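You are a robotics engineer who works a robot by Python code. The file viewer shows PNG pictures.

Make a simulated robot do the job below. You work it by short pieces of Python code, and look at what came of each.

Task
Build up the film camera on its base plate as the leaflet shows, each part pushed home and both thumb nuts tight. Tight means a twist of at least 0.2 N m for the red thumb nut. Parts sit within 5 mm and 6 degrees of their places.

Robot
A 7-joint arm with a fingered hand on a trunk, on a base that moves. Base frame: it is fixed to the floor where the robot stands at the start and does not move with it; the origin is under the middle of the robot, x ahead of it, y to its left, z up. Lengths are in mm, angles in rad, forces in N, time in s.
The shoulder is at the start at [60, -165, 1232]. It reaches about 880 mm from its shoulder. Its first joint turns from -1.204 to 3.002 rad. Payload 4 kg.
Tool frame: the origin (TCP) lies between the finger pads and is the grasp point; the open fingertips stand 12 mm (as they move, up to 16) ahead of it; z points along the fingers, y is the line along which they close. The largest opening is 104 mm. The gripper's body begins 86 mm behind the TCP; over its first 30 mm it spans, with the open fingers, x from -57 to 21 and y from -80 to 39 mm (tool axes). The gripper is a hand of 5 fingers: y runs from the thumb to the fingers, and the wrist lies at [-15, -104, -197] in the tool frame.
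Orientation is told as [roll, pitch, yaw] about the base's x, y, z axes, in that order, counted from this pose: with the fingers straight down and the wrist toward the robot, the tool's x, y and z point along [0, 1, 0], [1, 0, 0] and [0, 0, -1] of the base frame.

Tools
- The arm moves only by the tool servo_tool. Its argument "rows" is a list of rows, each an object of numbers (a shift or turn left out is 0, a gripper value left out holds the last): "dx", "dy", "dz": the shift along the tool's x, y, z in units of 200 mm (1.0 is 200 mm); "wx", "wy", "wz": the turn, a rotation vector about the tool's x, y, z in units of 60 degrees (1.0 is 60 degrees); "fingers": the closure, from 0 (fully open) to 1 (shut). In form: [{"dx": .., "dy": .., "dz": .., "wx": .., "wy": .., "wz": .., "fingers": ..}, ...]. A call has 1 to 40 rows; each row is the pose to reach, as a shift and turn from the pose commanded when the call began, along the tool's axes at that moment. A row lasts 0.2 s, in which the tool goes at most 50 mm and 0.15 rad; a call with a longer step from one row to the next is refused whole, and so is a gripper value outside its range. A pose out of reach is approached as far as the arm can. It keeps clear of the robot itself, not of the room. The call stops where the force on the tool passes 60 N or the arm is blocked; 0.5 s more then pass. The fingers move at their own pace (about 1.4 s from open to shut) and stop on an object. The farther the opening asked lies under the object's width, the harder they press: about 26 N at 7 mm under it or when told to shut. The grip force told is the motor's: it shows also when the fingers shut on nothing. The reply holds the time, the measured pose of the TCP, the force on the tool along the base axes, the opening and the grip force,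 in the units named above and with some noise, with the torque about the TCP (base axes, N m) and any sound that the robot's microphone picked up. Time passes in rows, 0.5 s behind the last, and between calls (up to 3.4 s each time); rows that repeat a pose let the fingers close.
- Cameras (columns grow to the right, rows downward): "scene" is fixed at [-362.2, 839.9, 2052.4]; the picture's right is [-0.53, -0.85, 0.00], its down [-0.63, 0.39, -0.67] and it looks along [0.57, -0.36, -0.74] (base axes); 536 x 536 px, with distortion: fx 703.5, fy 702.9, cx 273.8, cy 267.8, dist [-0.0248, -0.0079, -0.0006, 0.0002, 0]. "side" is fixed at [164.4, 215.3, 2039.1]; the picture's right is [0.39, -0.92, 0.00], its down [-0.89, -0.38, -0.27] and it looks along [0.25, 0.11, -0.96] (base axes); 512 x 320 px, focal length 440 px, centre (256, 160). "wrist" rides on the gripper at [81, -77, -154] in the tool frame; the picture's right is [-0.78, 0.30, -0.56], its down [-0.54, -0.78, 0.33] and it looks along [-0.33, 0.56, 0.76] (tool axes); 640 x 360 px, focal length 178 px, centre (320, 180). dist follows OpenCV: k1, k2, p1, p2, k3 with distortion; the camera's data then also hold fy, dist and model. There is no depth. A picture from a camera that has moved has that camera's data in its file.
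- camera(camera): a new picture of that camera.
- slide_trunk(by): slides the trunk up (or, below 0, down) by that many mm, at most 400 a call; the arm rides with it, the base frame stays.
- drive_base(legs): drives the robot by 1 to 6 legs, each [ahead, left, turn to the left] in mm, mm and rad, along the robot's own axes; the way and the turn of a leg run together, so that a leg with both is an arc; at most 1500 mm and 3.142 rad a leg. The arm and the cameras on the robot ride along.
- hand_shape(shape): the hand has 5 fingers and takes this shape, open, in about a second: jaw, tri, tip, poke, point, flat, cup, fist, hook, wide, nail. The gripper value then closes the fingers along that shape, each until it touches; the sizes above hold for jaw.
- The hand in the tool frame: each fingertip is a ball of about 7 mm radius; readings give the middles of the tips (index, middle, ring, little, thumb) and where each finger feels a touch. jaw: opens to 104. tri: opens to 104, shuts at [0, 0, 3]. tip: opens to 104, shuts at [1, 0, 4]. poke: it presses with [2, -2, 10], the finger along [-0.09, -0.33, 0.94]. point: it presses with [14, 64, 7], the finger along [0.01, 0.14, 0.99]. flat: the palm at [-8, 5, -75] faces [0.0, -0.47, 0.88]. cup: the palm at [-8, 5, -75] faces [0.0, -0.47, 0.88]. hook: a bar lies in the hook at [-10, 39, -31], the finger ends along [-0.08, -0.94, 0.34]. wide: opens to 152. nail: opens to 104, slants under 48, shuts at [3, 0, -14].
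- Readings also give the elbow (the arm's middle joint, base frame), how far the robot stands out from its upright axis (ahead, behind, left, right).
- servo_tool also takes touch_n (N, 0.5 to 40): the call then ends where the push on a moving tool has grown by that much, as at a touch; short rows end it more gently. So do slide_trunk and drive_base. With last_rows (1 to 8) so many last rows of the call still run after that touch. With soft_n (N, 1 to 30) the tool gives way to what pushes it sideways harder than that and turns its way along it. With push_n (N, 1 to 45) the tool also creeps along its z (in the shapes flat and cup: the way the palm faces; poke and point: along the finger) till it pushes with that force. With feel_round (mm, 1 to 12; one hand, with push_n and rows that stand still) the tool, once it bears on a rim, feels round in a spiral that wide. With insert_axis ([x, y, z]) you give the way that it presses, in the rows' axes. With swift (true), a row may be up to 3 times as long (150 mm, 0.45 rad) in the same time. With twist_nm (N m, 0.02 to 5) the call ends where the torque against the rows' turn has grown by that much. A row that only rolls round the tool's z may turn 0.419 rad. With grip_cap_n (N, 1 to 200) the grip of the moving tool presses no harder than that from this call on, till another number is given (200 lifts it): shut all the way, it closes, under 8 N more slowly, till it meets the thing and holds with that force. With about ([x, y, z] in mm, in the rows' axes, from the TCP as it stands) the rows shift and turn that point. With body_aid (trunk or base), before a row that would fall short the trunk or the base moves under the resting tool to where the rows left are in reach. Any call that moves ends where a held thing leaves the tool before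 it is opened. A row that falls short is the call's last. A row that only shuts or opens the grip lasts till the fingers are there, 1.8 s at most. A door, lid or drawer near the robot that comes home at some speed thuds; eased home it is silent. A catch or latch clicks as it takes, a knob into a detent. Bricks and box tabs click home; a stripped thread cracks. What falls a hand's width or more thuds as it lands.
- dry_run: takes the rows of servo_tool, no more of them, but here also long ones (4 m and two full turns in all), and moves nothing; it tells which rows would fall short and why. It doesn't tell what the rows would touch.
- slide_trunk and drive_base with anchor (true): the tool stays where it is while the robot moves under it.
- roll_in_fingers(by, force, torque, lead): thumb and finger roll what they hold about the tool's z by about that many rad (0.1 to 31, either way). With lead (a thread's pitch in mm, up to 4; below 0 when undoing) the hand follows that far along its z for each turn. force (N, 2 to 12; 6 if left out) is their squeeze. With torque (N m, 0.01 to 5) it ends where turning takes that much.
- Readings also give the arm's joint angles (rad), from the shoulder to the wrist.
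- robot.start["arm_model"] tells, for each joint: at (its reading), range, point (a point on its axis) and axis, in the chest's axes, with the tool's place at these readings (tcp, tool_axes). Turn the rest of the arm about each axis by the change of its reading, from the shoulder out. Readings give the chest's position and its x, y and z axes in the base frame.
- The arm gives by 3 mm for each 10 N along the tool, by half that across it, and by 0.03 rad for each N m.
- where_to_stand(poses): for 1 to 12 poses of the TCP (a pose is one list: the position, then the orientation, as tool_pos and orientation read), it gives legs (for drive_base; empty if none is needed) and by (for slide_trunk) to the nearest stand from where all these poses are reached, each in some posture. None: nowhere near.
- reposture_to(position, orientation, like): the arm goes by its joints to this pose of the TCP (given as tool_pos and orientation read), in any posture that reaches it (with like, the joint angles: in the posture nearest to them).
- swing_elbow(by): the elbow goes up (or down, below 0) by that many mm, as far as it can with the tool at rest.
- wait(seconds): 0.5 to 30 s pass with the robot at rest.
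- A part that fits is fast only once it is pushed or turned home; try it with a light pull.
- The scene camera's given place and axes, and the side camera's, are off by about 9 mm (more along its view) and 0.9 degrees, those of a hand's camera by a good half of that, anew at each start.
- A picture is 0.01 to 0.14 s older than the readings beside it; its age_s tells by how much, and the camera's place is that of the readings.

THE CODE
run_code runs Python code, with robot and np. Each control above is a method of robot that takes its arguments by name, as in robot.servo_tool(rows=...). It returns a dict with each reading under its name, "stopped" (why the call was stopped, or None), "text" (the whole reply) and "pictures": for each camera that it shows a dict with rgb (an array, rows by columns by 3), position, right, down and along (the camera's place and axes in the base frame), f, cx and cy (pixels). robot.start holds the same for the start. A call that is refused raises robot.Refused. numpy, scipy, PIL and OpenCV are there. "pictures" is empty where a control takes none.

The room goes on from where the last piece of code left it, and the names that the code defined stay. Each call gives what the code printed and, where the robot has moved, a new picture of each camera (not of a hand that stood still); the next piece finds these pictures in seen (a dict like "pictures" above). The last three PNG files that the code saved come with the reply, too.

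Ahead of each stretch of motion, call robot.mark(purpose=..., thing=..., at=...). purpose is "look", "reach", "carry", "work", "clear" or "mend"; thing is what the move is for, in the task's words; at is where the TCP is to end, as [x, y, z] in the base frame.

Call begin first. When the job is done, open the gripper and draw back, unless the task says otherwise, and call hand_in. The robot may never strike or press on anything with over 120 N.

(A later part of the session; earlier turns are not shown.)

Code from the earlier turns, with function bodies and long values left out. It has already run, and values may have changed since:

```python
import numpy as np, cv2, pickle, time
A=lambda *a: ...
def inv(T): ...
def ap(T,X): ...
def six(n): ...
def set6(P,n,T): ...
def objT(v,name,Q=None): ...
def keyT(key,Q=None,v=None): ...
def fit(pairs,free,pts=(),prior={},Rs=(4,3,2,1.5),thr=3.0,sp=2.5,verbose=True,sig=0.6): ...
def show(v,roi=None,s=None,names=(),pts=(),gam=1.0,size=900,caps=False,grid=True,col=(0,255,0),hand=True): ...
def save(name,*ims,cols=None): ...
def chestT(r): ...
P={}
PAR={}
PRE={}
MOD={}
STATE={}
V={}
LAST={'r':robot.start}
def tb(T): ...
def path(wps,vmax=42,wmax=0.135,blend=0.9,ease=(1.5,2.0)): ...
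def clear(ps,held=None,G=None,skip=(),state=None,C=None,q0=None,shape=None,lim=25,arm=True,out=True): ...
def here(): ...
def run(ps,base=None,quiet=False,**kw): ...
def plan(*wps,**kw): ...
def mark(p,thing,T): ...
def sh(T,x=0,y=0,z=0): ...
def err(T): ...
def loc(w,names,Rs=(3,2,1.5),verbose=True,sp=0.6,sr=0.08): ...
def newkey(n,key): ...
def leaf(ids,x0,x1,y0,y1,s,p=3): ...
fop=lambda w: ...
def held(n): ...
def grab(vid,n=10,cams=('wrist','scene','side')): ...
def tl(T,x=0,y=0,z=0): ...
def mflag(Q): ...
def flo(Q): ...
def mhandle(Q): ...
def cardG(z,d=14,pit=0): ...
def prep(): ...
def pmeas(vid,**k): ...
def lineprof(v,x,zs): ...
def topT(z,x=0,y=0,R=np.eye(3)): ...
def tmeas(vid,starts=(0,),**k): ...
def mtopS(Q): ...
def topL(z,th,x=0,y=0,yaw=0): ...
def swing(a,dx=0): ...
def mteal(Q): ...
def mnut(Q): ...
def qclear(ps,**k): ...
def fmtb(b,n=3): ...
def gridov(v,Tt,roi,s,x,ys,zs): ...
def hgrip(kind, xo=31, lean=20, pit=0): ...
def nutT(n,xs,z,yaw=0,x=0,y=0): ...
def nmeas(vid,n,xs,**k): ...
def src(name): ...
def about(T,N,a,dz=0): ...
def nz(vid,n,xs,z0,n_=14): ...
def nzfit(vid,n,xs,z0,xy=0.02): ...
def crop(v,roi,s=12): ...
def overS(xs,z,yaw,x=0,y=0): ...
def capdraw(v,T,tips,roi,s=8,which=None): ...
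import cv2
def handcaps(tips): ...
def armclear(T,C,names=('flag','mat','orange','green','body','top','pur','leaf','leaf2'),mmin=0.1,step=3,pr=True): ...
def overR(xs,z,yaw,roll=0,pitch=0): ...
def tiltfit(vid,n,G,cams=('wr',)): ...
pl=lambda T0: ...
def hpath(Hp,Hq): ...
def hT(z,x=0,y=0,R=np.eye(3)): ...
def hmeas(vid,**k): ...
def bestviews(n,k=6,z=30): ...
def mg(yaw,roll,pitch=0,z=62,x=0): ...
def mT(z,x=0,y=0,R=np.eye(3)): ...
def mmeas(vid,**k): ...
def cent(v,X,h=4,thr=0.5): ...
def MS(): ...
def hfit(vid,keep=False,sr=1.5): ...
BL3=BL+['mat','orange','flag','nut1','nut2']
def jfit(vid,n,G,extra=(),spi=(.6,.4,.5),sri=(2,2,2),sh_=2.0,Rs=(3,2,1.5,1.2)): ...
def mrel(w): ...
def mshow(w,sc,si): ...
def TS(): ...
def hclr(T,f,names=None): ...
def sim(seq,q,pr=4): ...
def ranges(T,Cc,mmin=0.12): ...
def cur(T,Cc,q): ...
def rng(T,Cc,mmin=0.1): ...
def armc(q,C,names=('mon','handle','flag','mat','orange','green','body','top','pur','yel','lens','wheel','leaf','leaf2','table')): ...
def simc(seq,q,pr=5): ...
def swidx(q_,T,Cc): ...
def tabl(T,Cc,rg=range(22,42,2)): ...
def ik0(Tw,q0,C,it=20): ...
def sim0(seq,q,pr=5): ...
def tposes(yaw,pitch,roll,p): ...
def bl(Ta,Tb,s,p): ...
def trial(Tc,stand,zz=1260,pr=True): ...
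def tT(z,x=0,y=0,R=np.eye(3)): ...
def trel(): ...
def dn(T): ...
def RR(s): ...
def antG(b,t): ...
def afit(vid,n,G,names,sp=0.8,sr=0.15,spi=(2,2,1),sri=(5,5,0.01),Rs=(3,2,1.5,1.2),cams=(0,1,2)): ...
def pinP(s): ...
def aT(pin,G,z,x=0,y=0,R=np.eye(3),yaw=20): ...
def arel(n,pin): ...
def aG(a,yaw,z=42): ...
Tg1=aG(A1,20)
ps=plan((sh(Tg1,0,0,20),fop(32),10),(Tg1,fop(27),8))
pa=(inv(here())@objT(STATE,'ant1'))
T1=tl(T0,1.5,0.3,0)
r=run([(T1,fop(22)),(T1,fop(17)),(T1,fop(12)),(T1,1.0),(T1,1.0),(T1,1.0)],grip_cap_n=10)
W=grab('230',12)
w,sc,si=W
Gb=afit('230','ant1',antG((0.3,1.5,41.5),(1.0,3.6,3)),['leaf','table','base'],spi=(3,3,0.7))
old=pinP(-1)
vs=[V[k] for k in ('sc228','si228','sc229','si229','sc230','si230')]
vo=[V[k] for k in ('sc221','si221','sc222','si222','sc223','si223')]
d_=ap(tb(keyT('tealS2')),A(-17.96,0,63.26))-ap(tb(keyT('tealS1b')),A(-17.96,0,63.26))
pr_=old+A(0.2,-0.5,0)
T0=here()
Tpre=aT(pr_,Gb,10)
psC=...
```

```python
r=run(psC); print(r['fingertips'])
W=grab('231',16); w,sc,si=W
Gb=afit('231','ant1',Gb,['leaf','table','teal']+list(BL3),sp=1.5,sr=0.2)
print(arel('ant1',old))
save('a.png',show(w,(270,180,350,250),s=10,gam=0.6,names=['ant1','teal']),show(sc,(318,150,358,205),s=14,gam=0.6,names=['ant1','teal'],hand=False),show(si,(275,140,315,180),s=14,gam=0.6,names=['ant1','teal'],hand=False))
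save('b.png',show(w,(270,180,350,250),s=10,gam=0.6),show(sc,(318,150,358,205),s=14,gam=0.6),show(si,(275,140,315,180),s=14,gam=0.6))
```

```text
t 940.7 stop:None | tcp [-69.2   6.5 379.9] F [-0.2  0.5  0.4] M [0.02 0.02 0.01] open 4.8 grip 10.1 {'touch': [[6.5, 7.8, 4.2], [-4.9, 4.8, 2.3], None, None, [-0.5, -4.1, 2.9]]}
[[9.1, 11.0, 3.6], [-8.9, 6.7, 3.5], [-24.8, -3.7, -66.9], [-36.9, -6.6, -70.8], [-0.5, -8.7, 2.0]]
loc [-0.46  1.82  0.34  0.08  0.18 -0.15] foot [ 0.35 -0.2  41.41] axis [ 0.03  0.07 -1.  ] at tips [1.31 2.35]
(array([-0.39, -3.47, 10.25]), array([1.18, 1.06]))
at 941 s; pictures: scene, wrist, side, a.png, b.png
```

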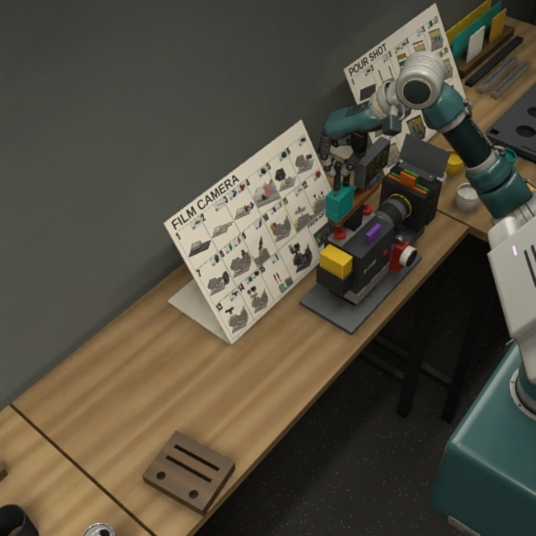

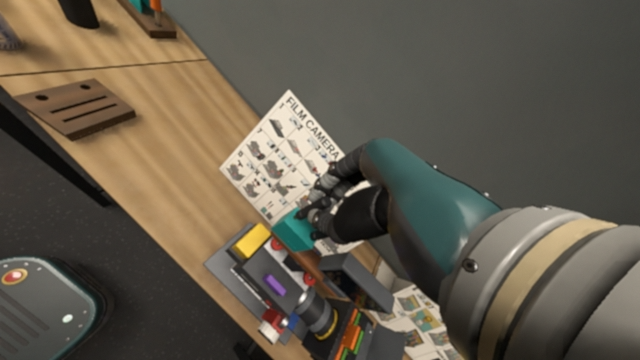

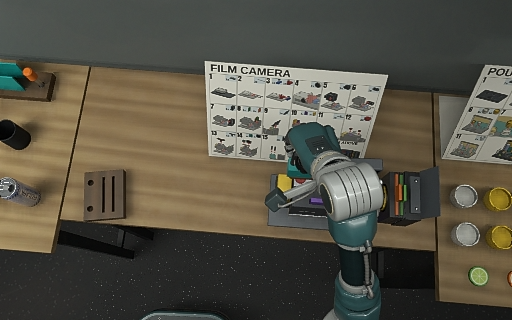

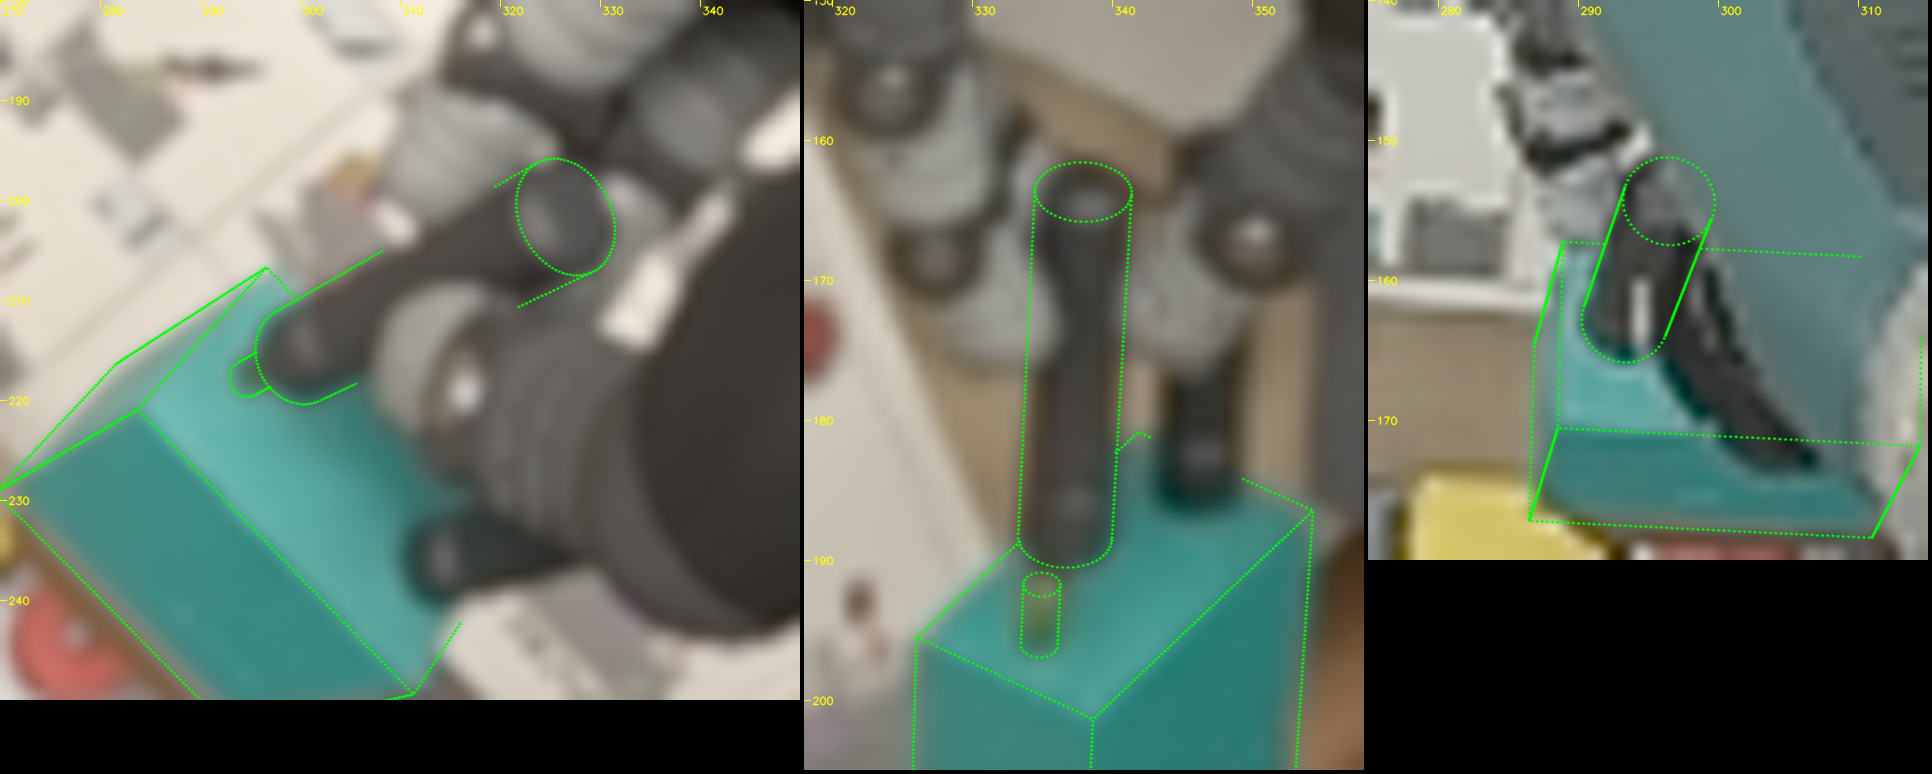

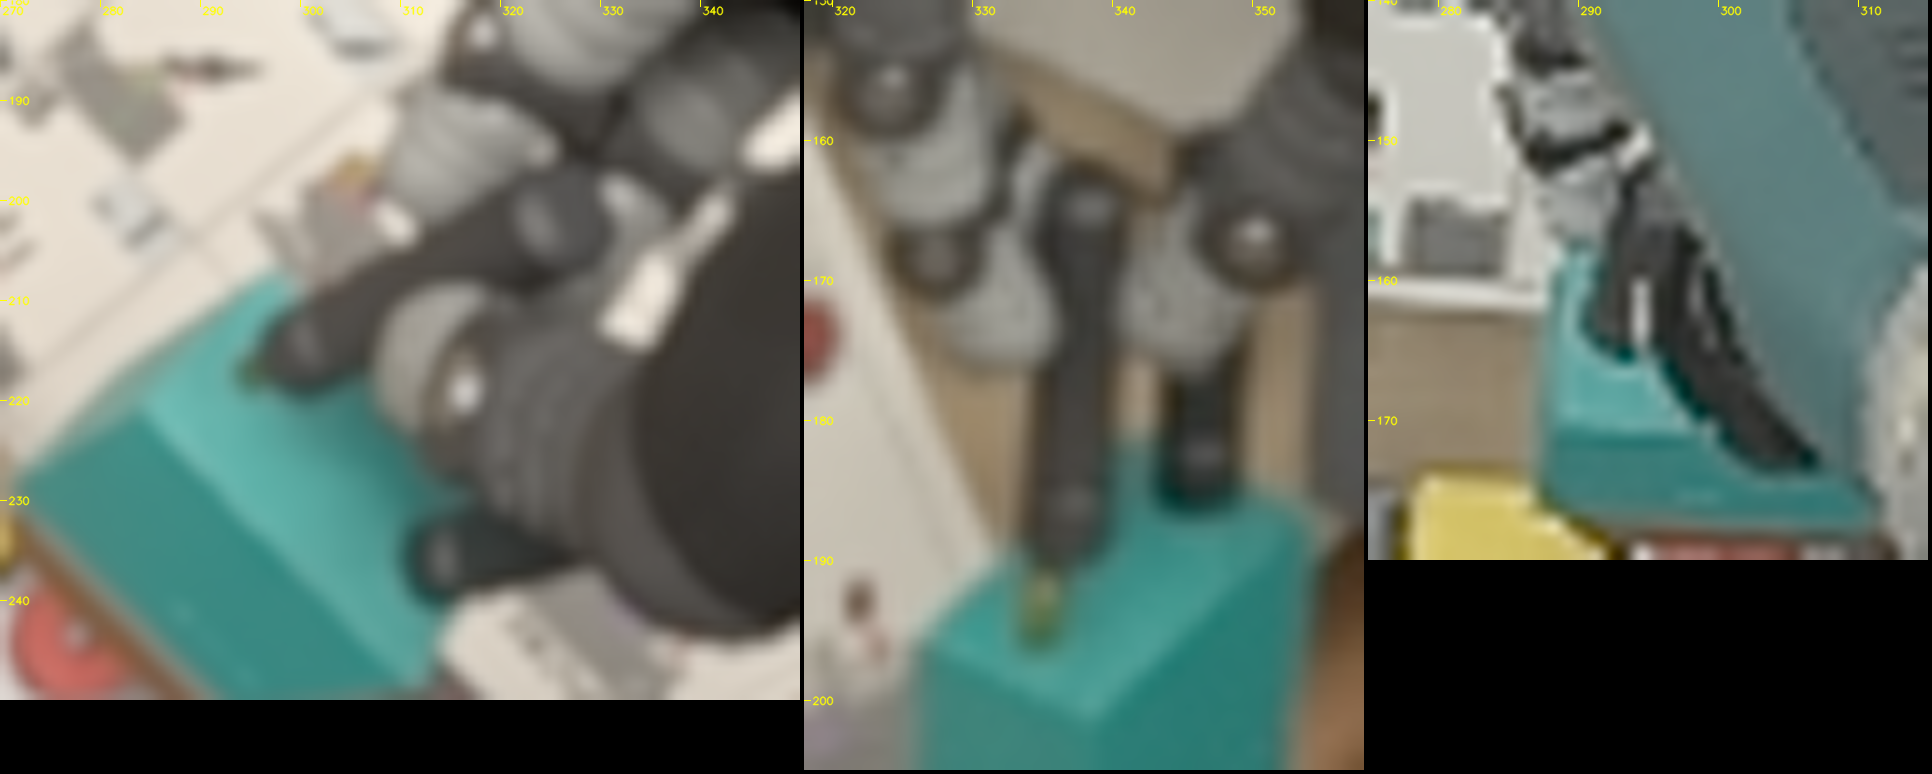

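```python
pr_=old+A(0,-0.3,0)
r=run(plan((aT(pr_,Gb,2.5),1.0,4)))
W=grab('232',16); w,sc,si=W
Gb=afit('232','ant1',Gb,['leaf','table','teal']+list(BL3),sp=1.5,sr=0.2,spi=(1,1,0.5),sri=(2,2,0.01))
print(arel('ant1',old))
save('a.png',show(w,(270,180,350,250),s=10,gam=0.6,names=['ant1','teal']),show(sc,(318,150,358,205),s=14,gam=0.6,names=['ant1','teal'],hand=False),show(si,(275,140,315,180),s=14,gam=0.6,names=['ant1','teal'],hand=False))
save('b.png',show(w,(270,180,350,250),s=10,gam=0.6),show(sc,(318,150,358,205),s=14,gam=0.6),show(si,(275,140,315,180),s=14,gam=0.6))
```

```text
t 941.8 stop:None | tcp [-70.2  10.9 370.9] F [-0.3  0.2  0.4] M [-0.02 -0.   -0.02] open 4.8 grip 9.5 {'touch': [[5.8, 8.6, 4.2], [-4.8, 5.6, 2.6], None, None, [-0.5, -4.3, 2.8]]}
loc [-0.95  1.16  0.25  0.05  0.03 -0.12] foot [ 0.43 -0.28 41.38] axis [ 0.02  0.07 -1.  ] at tips [1.37 2.39]
(array([ 0.02, -0.51,  1.44]), array([ 0.33, -0.09]))
at 942 s; pictures: scene, wrist, side, a.png, b.png
```

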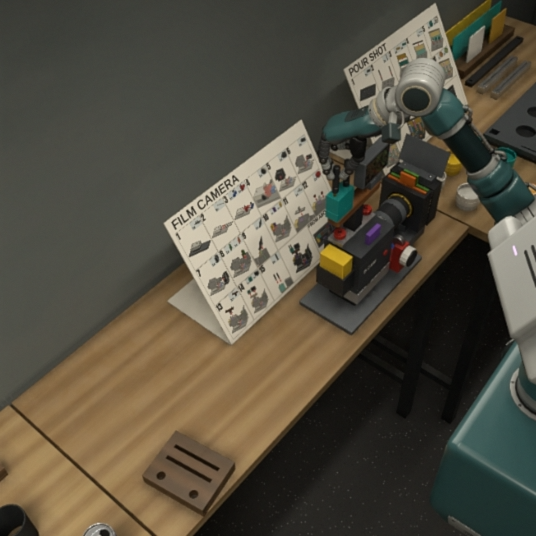

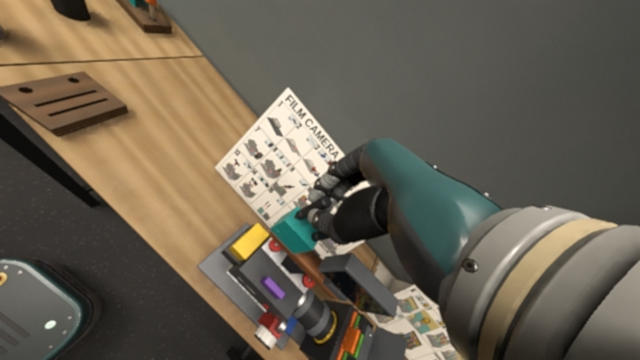

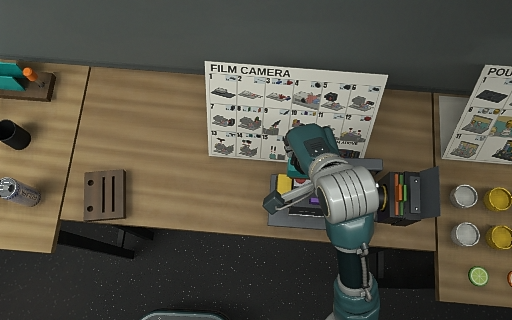

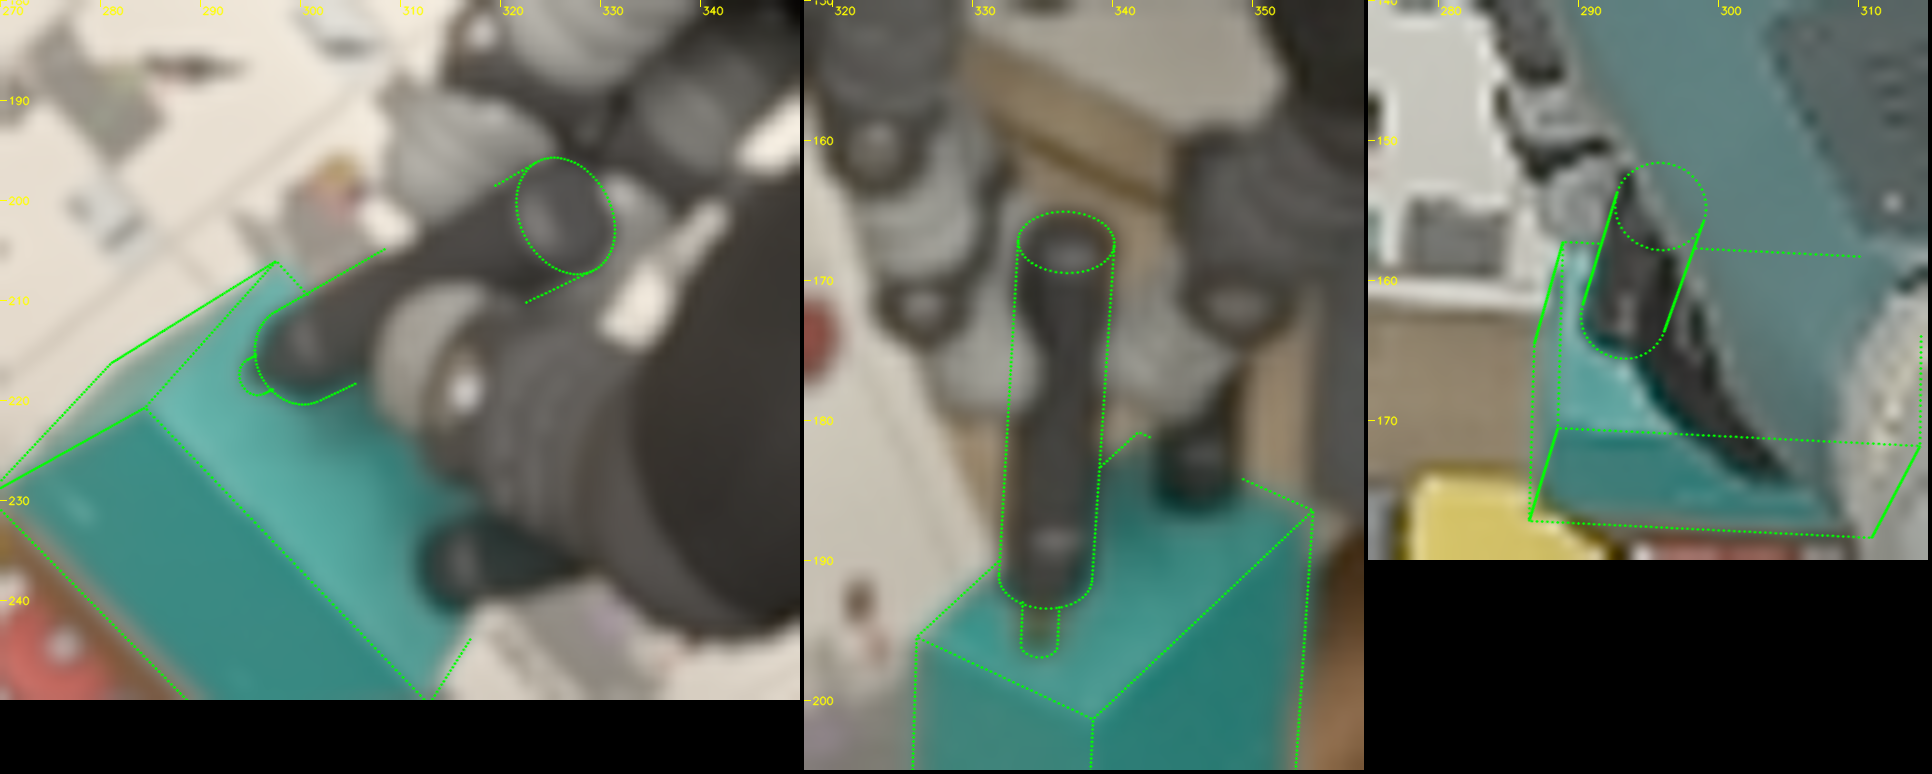

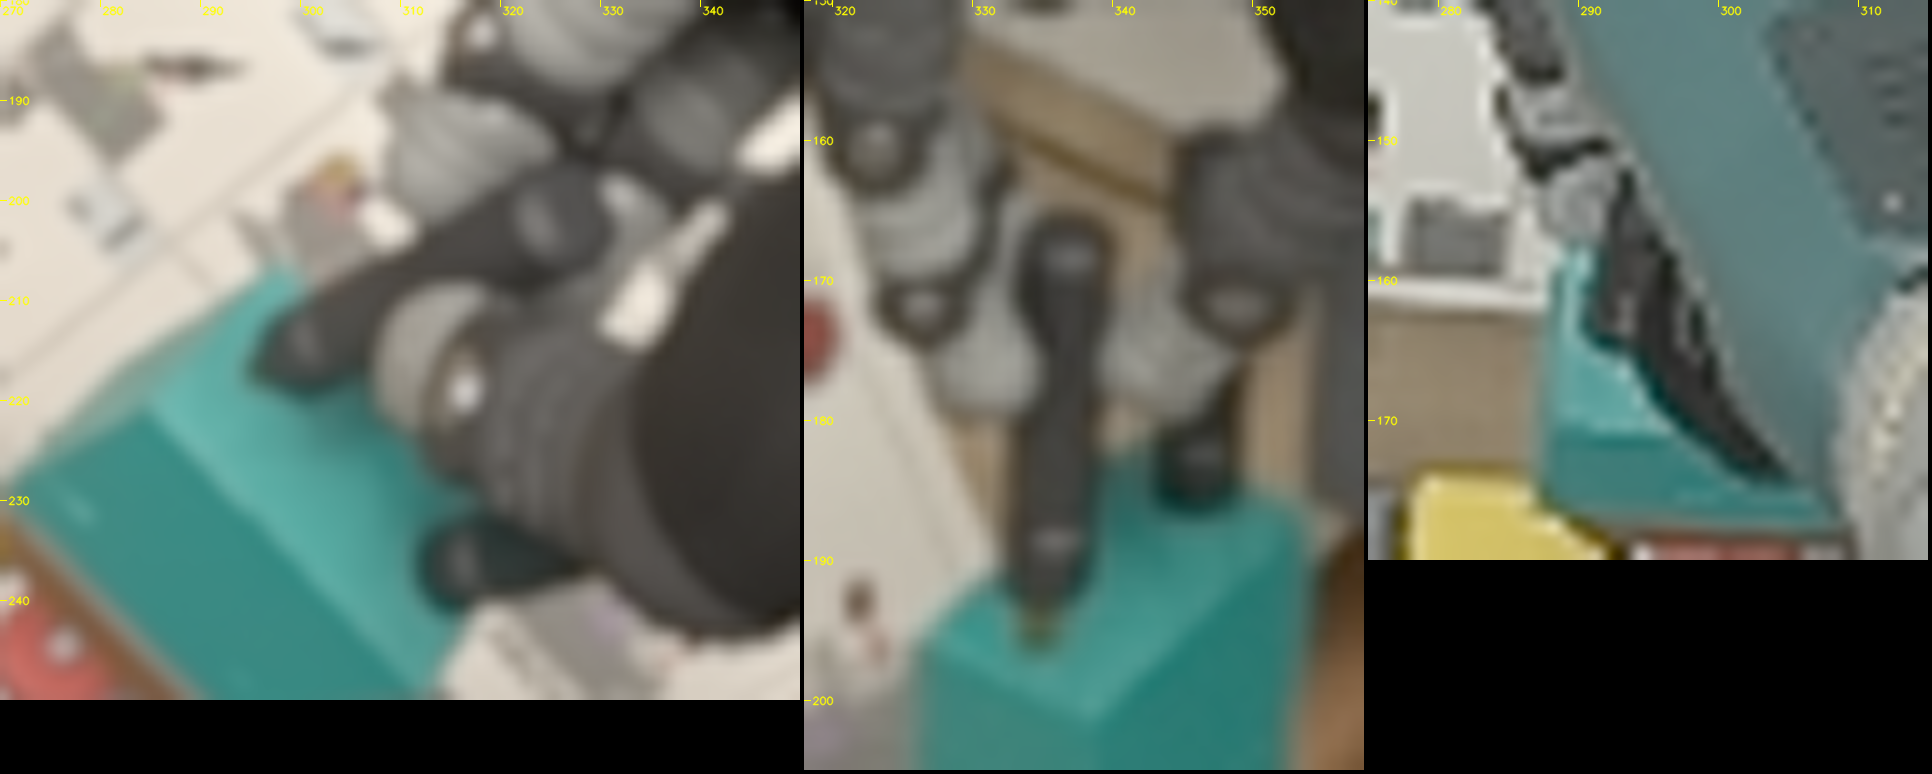

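```python
T0=here()
zs=[-0.5,-1.1,-1.7,-2.4,-3.2,-4.2,-5.4,-6.6,-7.8,-8.8,-9.6,-10.4,-11.2,-12,-12.8,-13.6,-14.4,-15.2]
ps=[(sh(T0,-0.25*min(1,(i+1)/2),0.25*min(1,(i+1)/2),z),1.0) for i,z in enumerate(zs)]
r=run(ps,touch_n=3.0)
W=grab('233',16); w,sc,si=W
Gb=afit('233','ant1',Gb,['leaf','table','teal']+list(BL3),sp=1.2,sr=0.2,spi=(1,1,1),sri=(3,3,0.01))
print(arel('ant1',old))
save('a.png',show(w,(270,180,350,250),s=10,gam=0.6,names=['ant1','teal']),show(sc,(318,150,358,205),s=14,gam=0.6,names=['ant1','teal'],hand=False),show(si,(275,140,315,180),s=14,gam=0.6,names=['ant1','teal'],hand=False))
```

```text
t 945.3 stop:stopped in row 15: the force on the tool changed by as much as was asked; the commanded pose now lies on the row's line, as far along as the tool got | tcp [-70.5  11.3 361.5] F [-0.   0.2  1.1] M [ 0.01 -0.03 -0.02] open 5.2 grip 10.0 {'touch': [[7.3, 6.7, 4.8], [-4.6, 5.0, 6.2], None, None, [0.6, -3.3, 2.7]], 'heard': 'snap', 'stopped in row 15': "the force on the tool changed by as much as was asked; the commanded pose now lies on the row's line, as far along as the tool got"}
loc [-1.25  0.99  0.4   0.18  0.3  -0.07] foot [ 0.36 -0.27 41.56] axis [ 0.03  0.08 -1.  ] at tips [1.61 2.68]
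(array([-0.65,  0.29, -8.32]), array([-0.14,  0.2 ]))
at 945 s; pictures: scene, wrist, side, a.png
```

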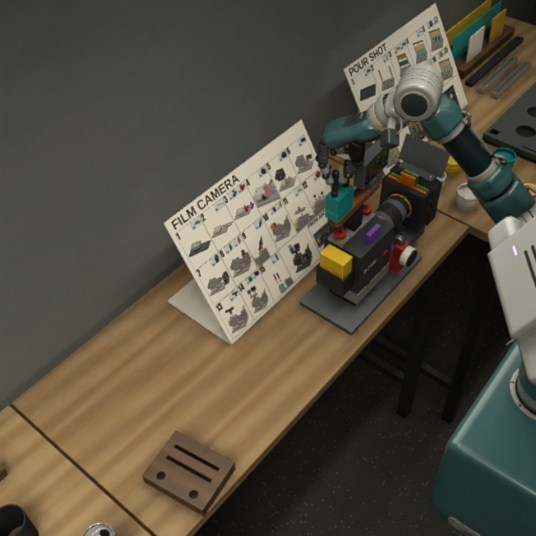

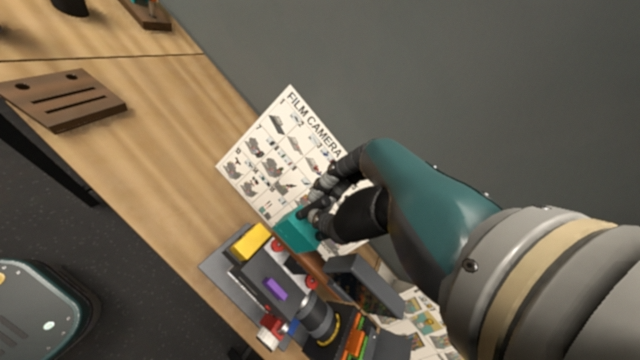

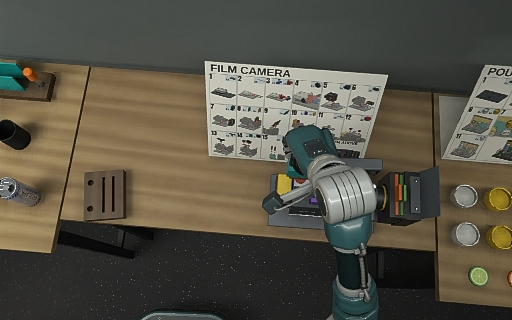

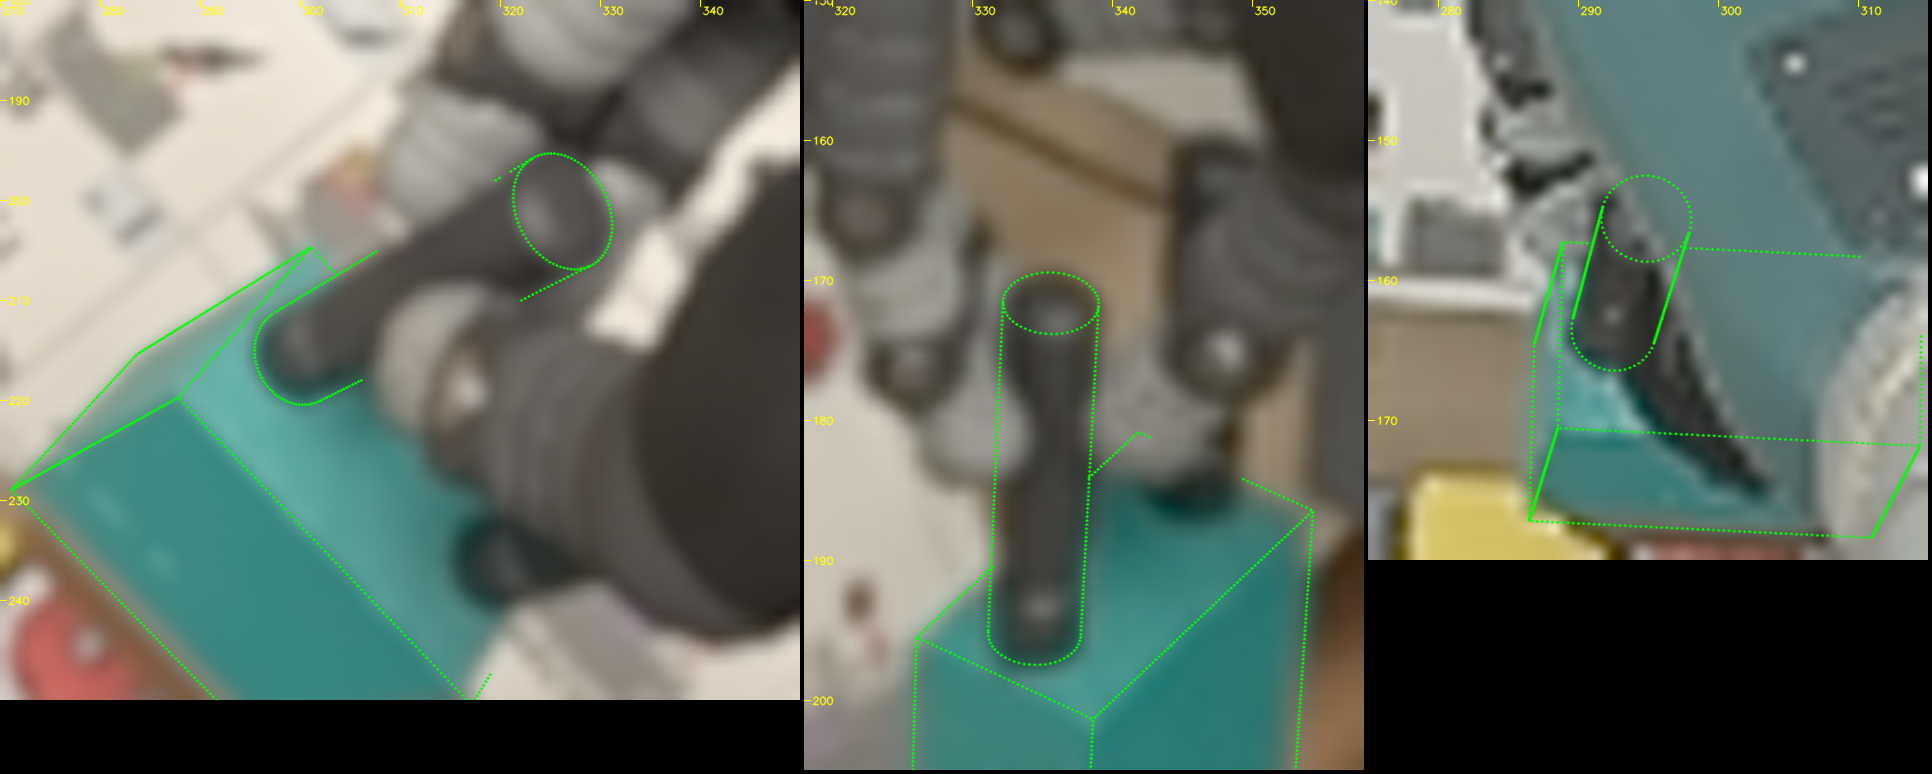

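```python
Ta=here()@held('ant1'); set6(P,'ant1F',tb(Ta)); PAR['ant1F']='tab'; PRE.pop('ant1F',None); STATE['ant1']='ant1F'
T0=here(); C5=chestT(LAST['r']); qn=np.array(LAST['r']['joint angles'])
T1=sh(tl(T0,0,1.5,0),0,0,1.5); Tend=tposes(5,20,-12,(-215,5,385))
ps0=[(sh(T0,0,0,0.5),0.9),(sh(T0,0,0,1.0),0.78),(T1,fop(38)),(T1,fop(38))]
def back(Ts): return path([(Ts,fop(38)),(sh(tl(T1,24,0,0),0,0,24),fop(38),16),(bl(T1,Tend,0.4,(-150,0,392)),fop(50)),(Tend,0.0)])
psR=back(T1)
clear(psR,shape='tri',lim=60,arm=False)
qa=sim0([(T,C5) for T,f in psR],qn,40)
mark('clear','antenna',Tend)
r=run(ps0,grip_cap_n=200); print(r.get('touch'),r['fingertips'])
assert not r.get('touch')
r=run(back(here()))
W=grab('234',20); w,sc,si=W
loc(w,['leaf','table','base','body','yel'],sp=1.5,sr=0.25)
save('a.png',show(sc,(295,120,455,340),s=5,gam=0.6),show(sc,(295,120,455,340),s=5,gam=0.6,names=['mon','handle','pur','mat','flag','wheel','teal','ant1','ant2','yel']))
save('b.png',show(si,(255,135,455,245),s=7,gam=0.6),show(si,(255,135,455,245),s=7,gam=0.6,names=['mon','handle','pur','mat','flag','wheel','teal','ant1','ant2','yel','base']),cols=1)
```

```text
clear(8): ant1 12(mid@1), ant2 22(ring@0), teal 34(thumb@0)
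   0 el [  48. -312.  330.] idx 23 clr 166 mon [ 0.79  0.94 -0.1   1.78  1.19 -1.66  0.02] m 0.35 e 0.000
   7 el [  -7. -252.  318.] idx 22 clr 177 teal [ 0.94  0.74 -0.51  2.24  0.5  -1.81  0.61] m 0.20 e 0.000
 worst (166, 'mon', 0)
t 947.3 stop:None | tcp [-69.7  12.  362.1] F [0.  0.7 0.3] M [ 0.02 -0.02 -0.01] open 39.0 grip 0.0 
None [[8.9, 26.0, 3.4], [-9.4, 26.0, 3.7], [-25.1, -6.4, -55.3], [-37.3, -8.9, -62.3], [-0.1, -26.4, 3.4]]
t 949.5 stop:None | tcp [-216.1    5.8  385.9] F [-0.5 -0.2  0.5] M [-0.03 -0.01  0.03] open 97.9 grip 0.0 
loc [ 0.8   1.71  1.07  0.09 -0.19 -0.14]
at 950 s; pictures: scene, wrist, side, a.png, b.png
```

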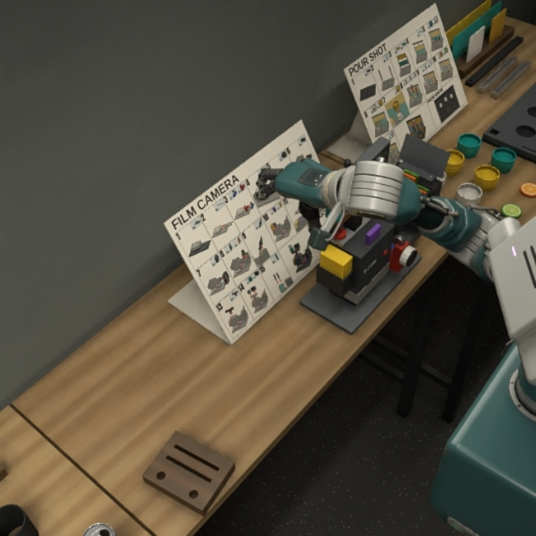

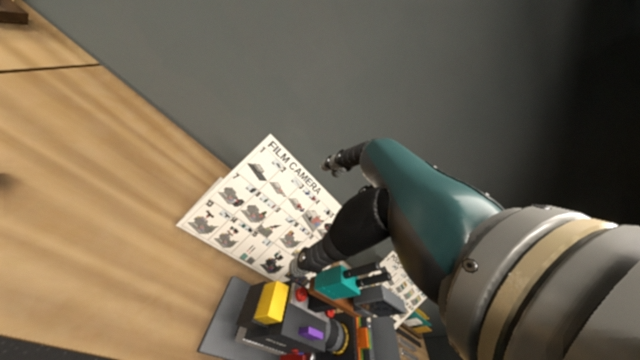

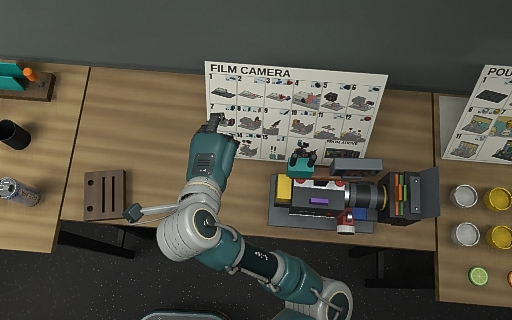

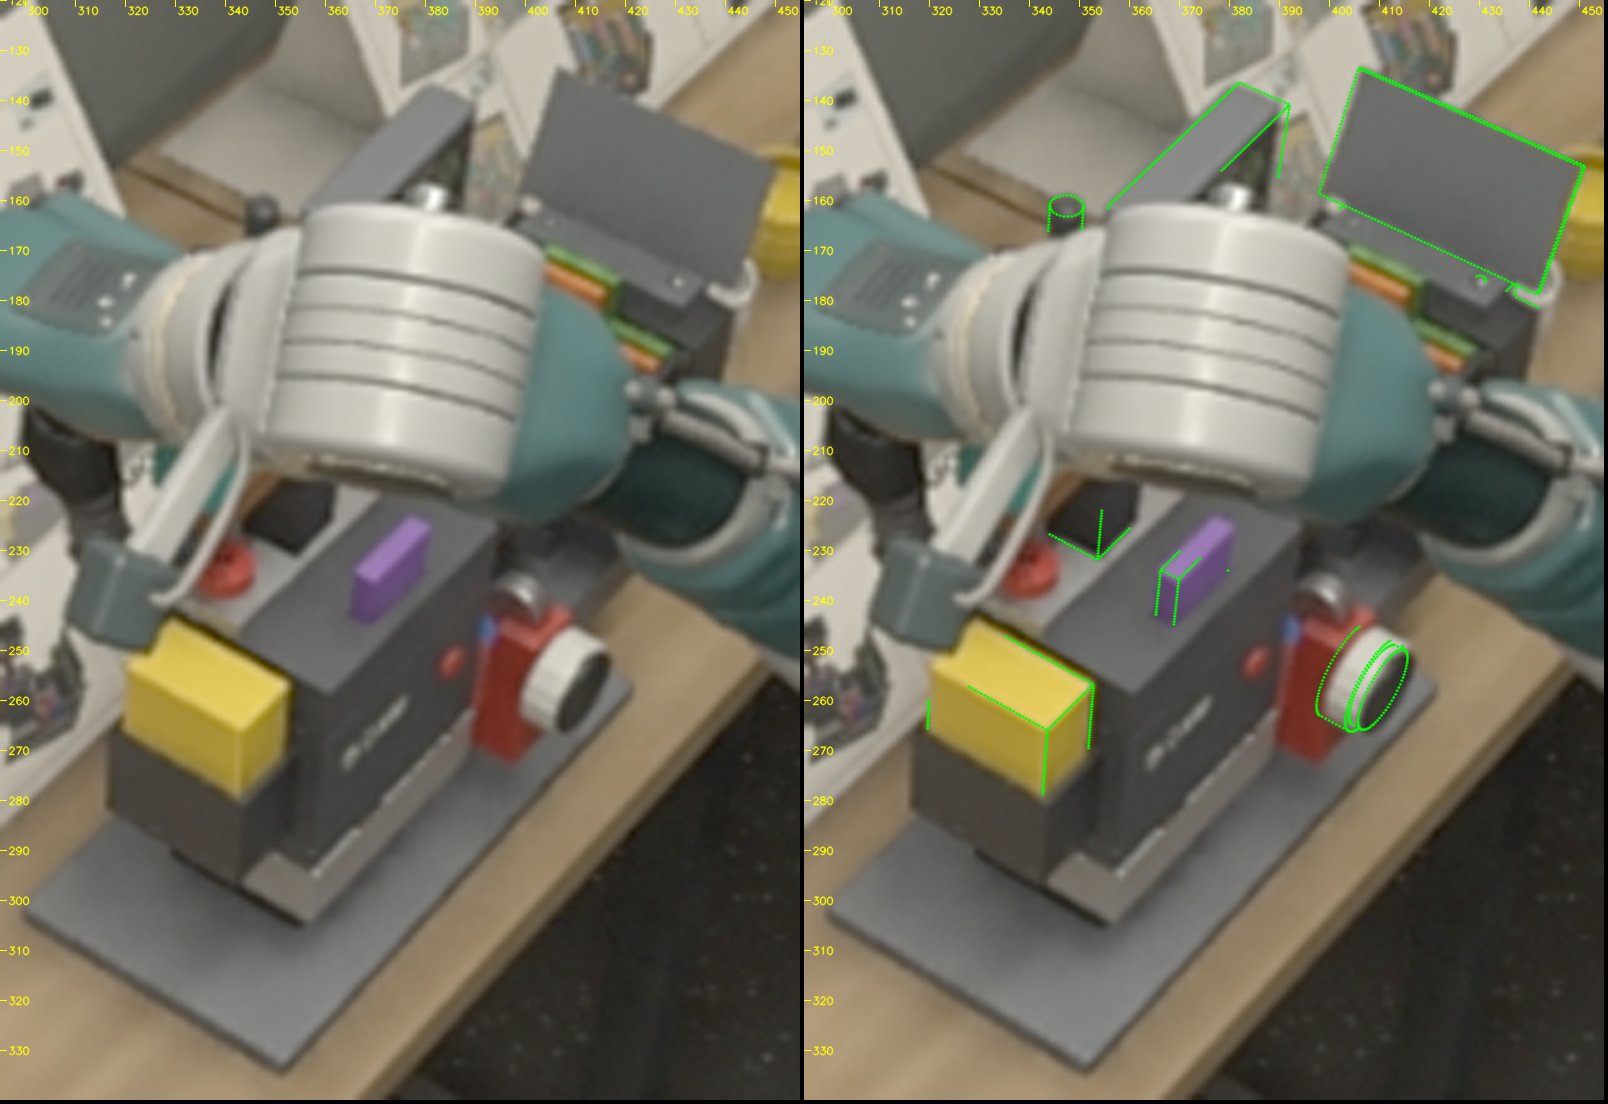

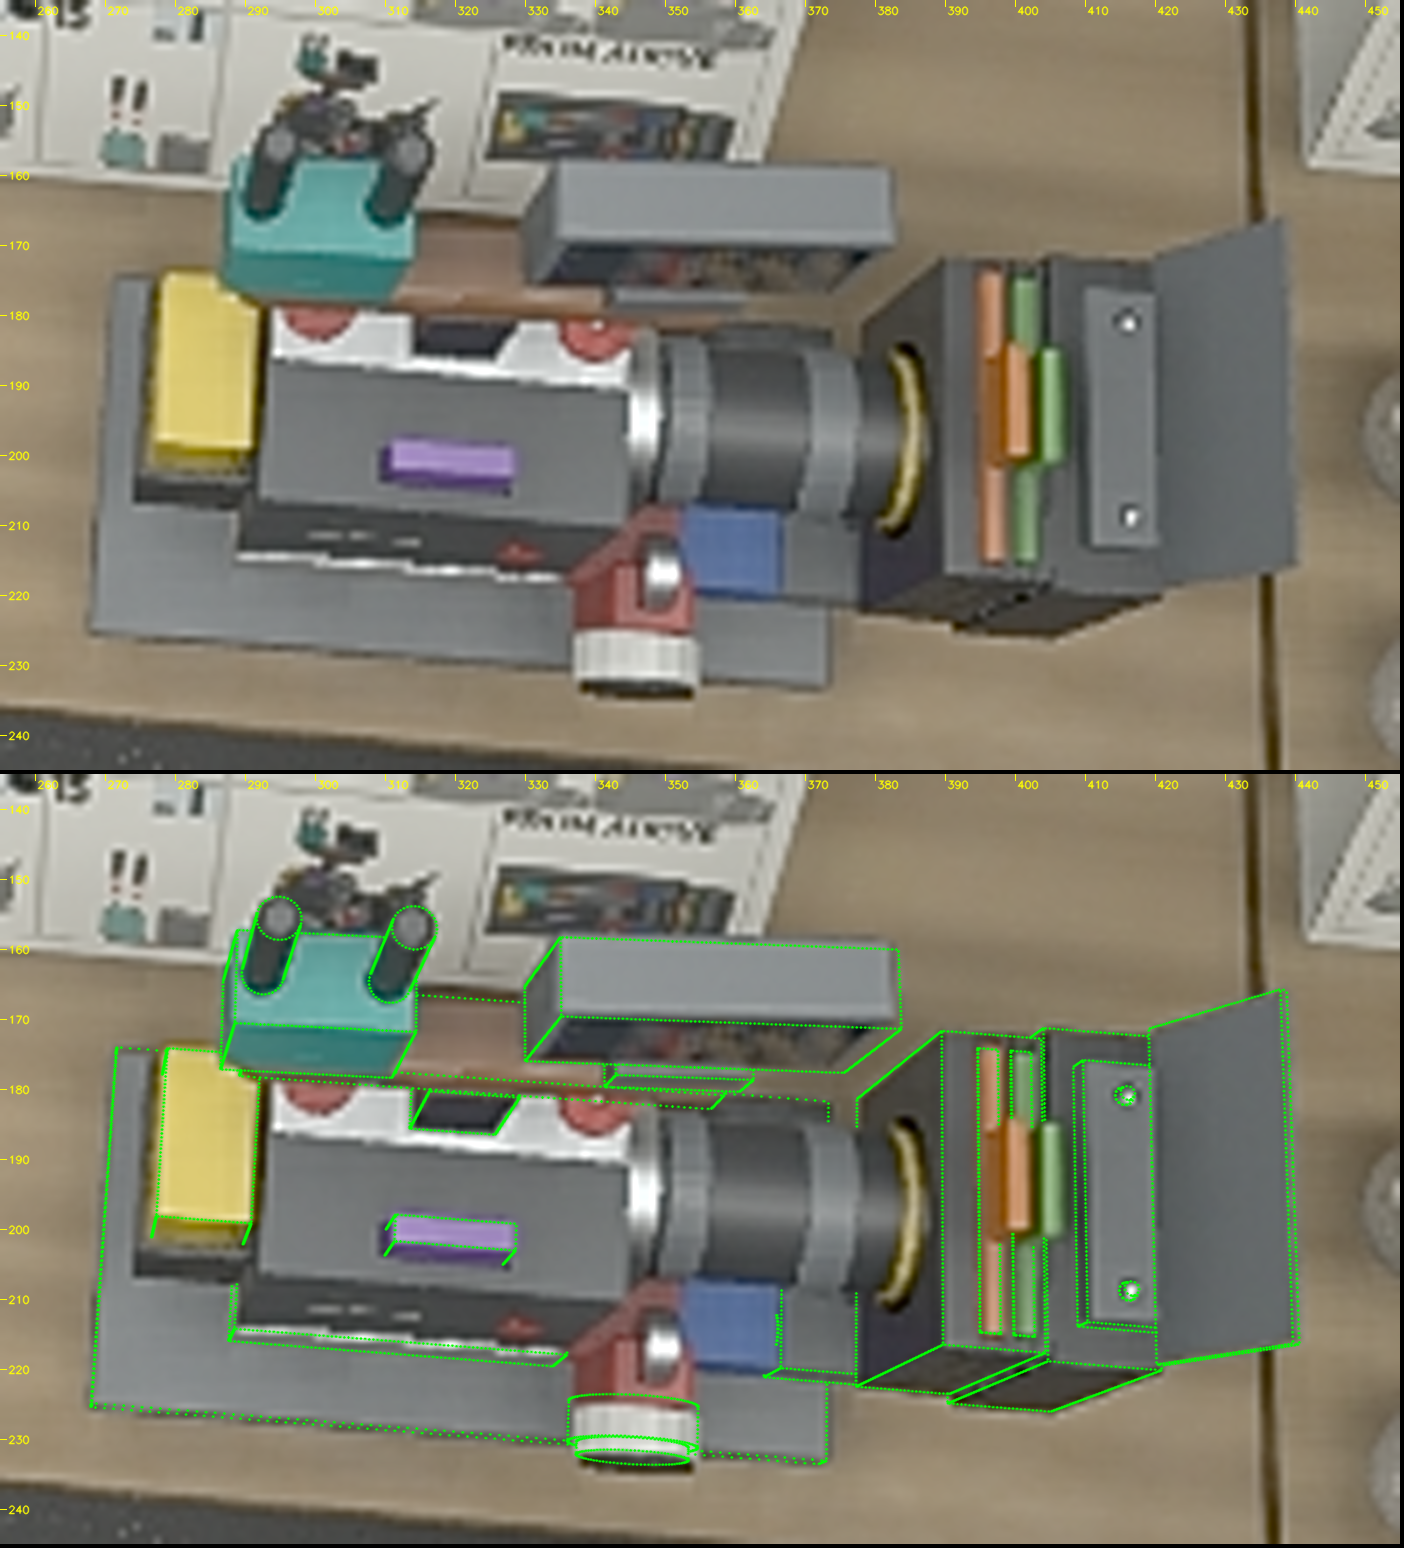

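```python
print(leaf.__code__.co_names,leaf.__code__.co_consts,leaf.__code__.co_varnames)
print(MOD['leaf'](P)); print(np.round(tb(objT(STATE,'leaf')),2))
s0=robot.start['pictures']
def big(a,s=2): return cv2.resize(a,None,fx=s,fy=s,interpolation=cv2.INTER_CUBIC)
d=np.abs(s0['side']['rgb'].astype(float)-si['img'].astype(float)).mean(2)
save('a.png',big(s0['side']['rgb']),big(np.clip(si['img'],0,255).astype(np.uint8)),cols=1)
save('b.png',big(s0['scene']['rgb'])[:, 100:],big(np.clip(sc['img'],0,255).astype(np.uint8))[:,100:])
```

```text
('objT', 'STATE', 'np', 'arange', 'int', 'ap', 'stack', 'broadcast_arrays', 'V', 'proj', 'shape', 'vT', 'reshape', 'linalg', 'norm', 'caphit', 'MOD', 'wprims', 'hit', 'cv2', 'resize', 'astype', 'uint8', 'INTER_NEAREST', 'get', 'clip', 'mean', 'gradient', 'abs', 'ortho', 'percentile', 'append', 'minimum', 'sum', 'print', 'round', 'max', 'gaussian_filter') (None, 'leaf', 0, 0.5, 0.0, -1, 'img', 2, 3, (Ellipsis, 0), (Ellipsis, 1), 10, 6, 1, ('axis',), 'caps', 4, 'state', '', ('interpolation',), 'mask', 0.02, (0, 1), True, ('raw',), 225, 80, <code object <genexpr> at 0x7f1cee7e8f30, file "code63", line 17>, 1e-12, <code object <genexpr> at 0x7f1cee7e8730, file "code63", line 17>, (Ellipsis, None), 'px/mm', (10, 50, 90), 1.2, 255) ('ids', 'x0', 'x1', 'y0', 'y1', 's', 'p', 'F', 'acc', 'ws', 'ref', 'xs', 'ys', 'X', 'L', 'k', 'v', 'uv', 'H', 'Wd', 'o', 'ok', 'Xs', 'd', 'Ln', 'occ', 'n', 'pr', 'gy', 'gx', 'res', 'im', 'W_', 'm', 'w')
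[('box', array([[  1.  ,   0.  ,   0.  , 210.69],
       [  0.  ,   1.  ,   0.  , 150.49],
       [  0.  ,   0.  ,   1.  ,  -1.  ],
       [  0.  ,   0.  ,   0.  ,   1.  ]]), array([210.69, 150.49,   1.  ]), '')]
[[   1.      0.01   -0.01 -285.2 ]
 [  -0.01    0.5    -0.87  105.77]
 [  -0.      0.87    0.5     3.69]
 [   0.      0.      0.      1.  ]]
at 950 s; pictures: a.png, b.png
```

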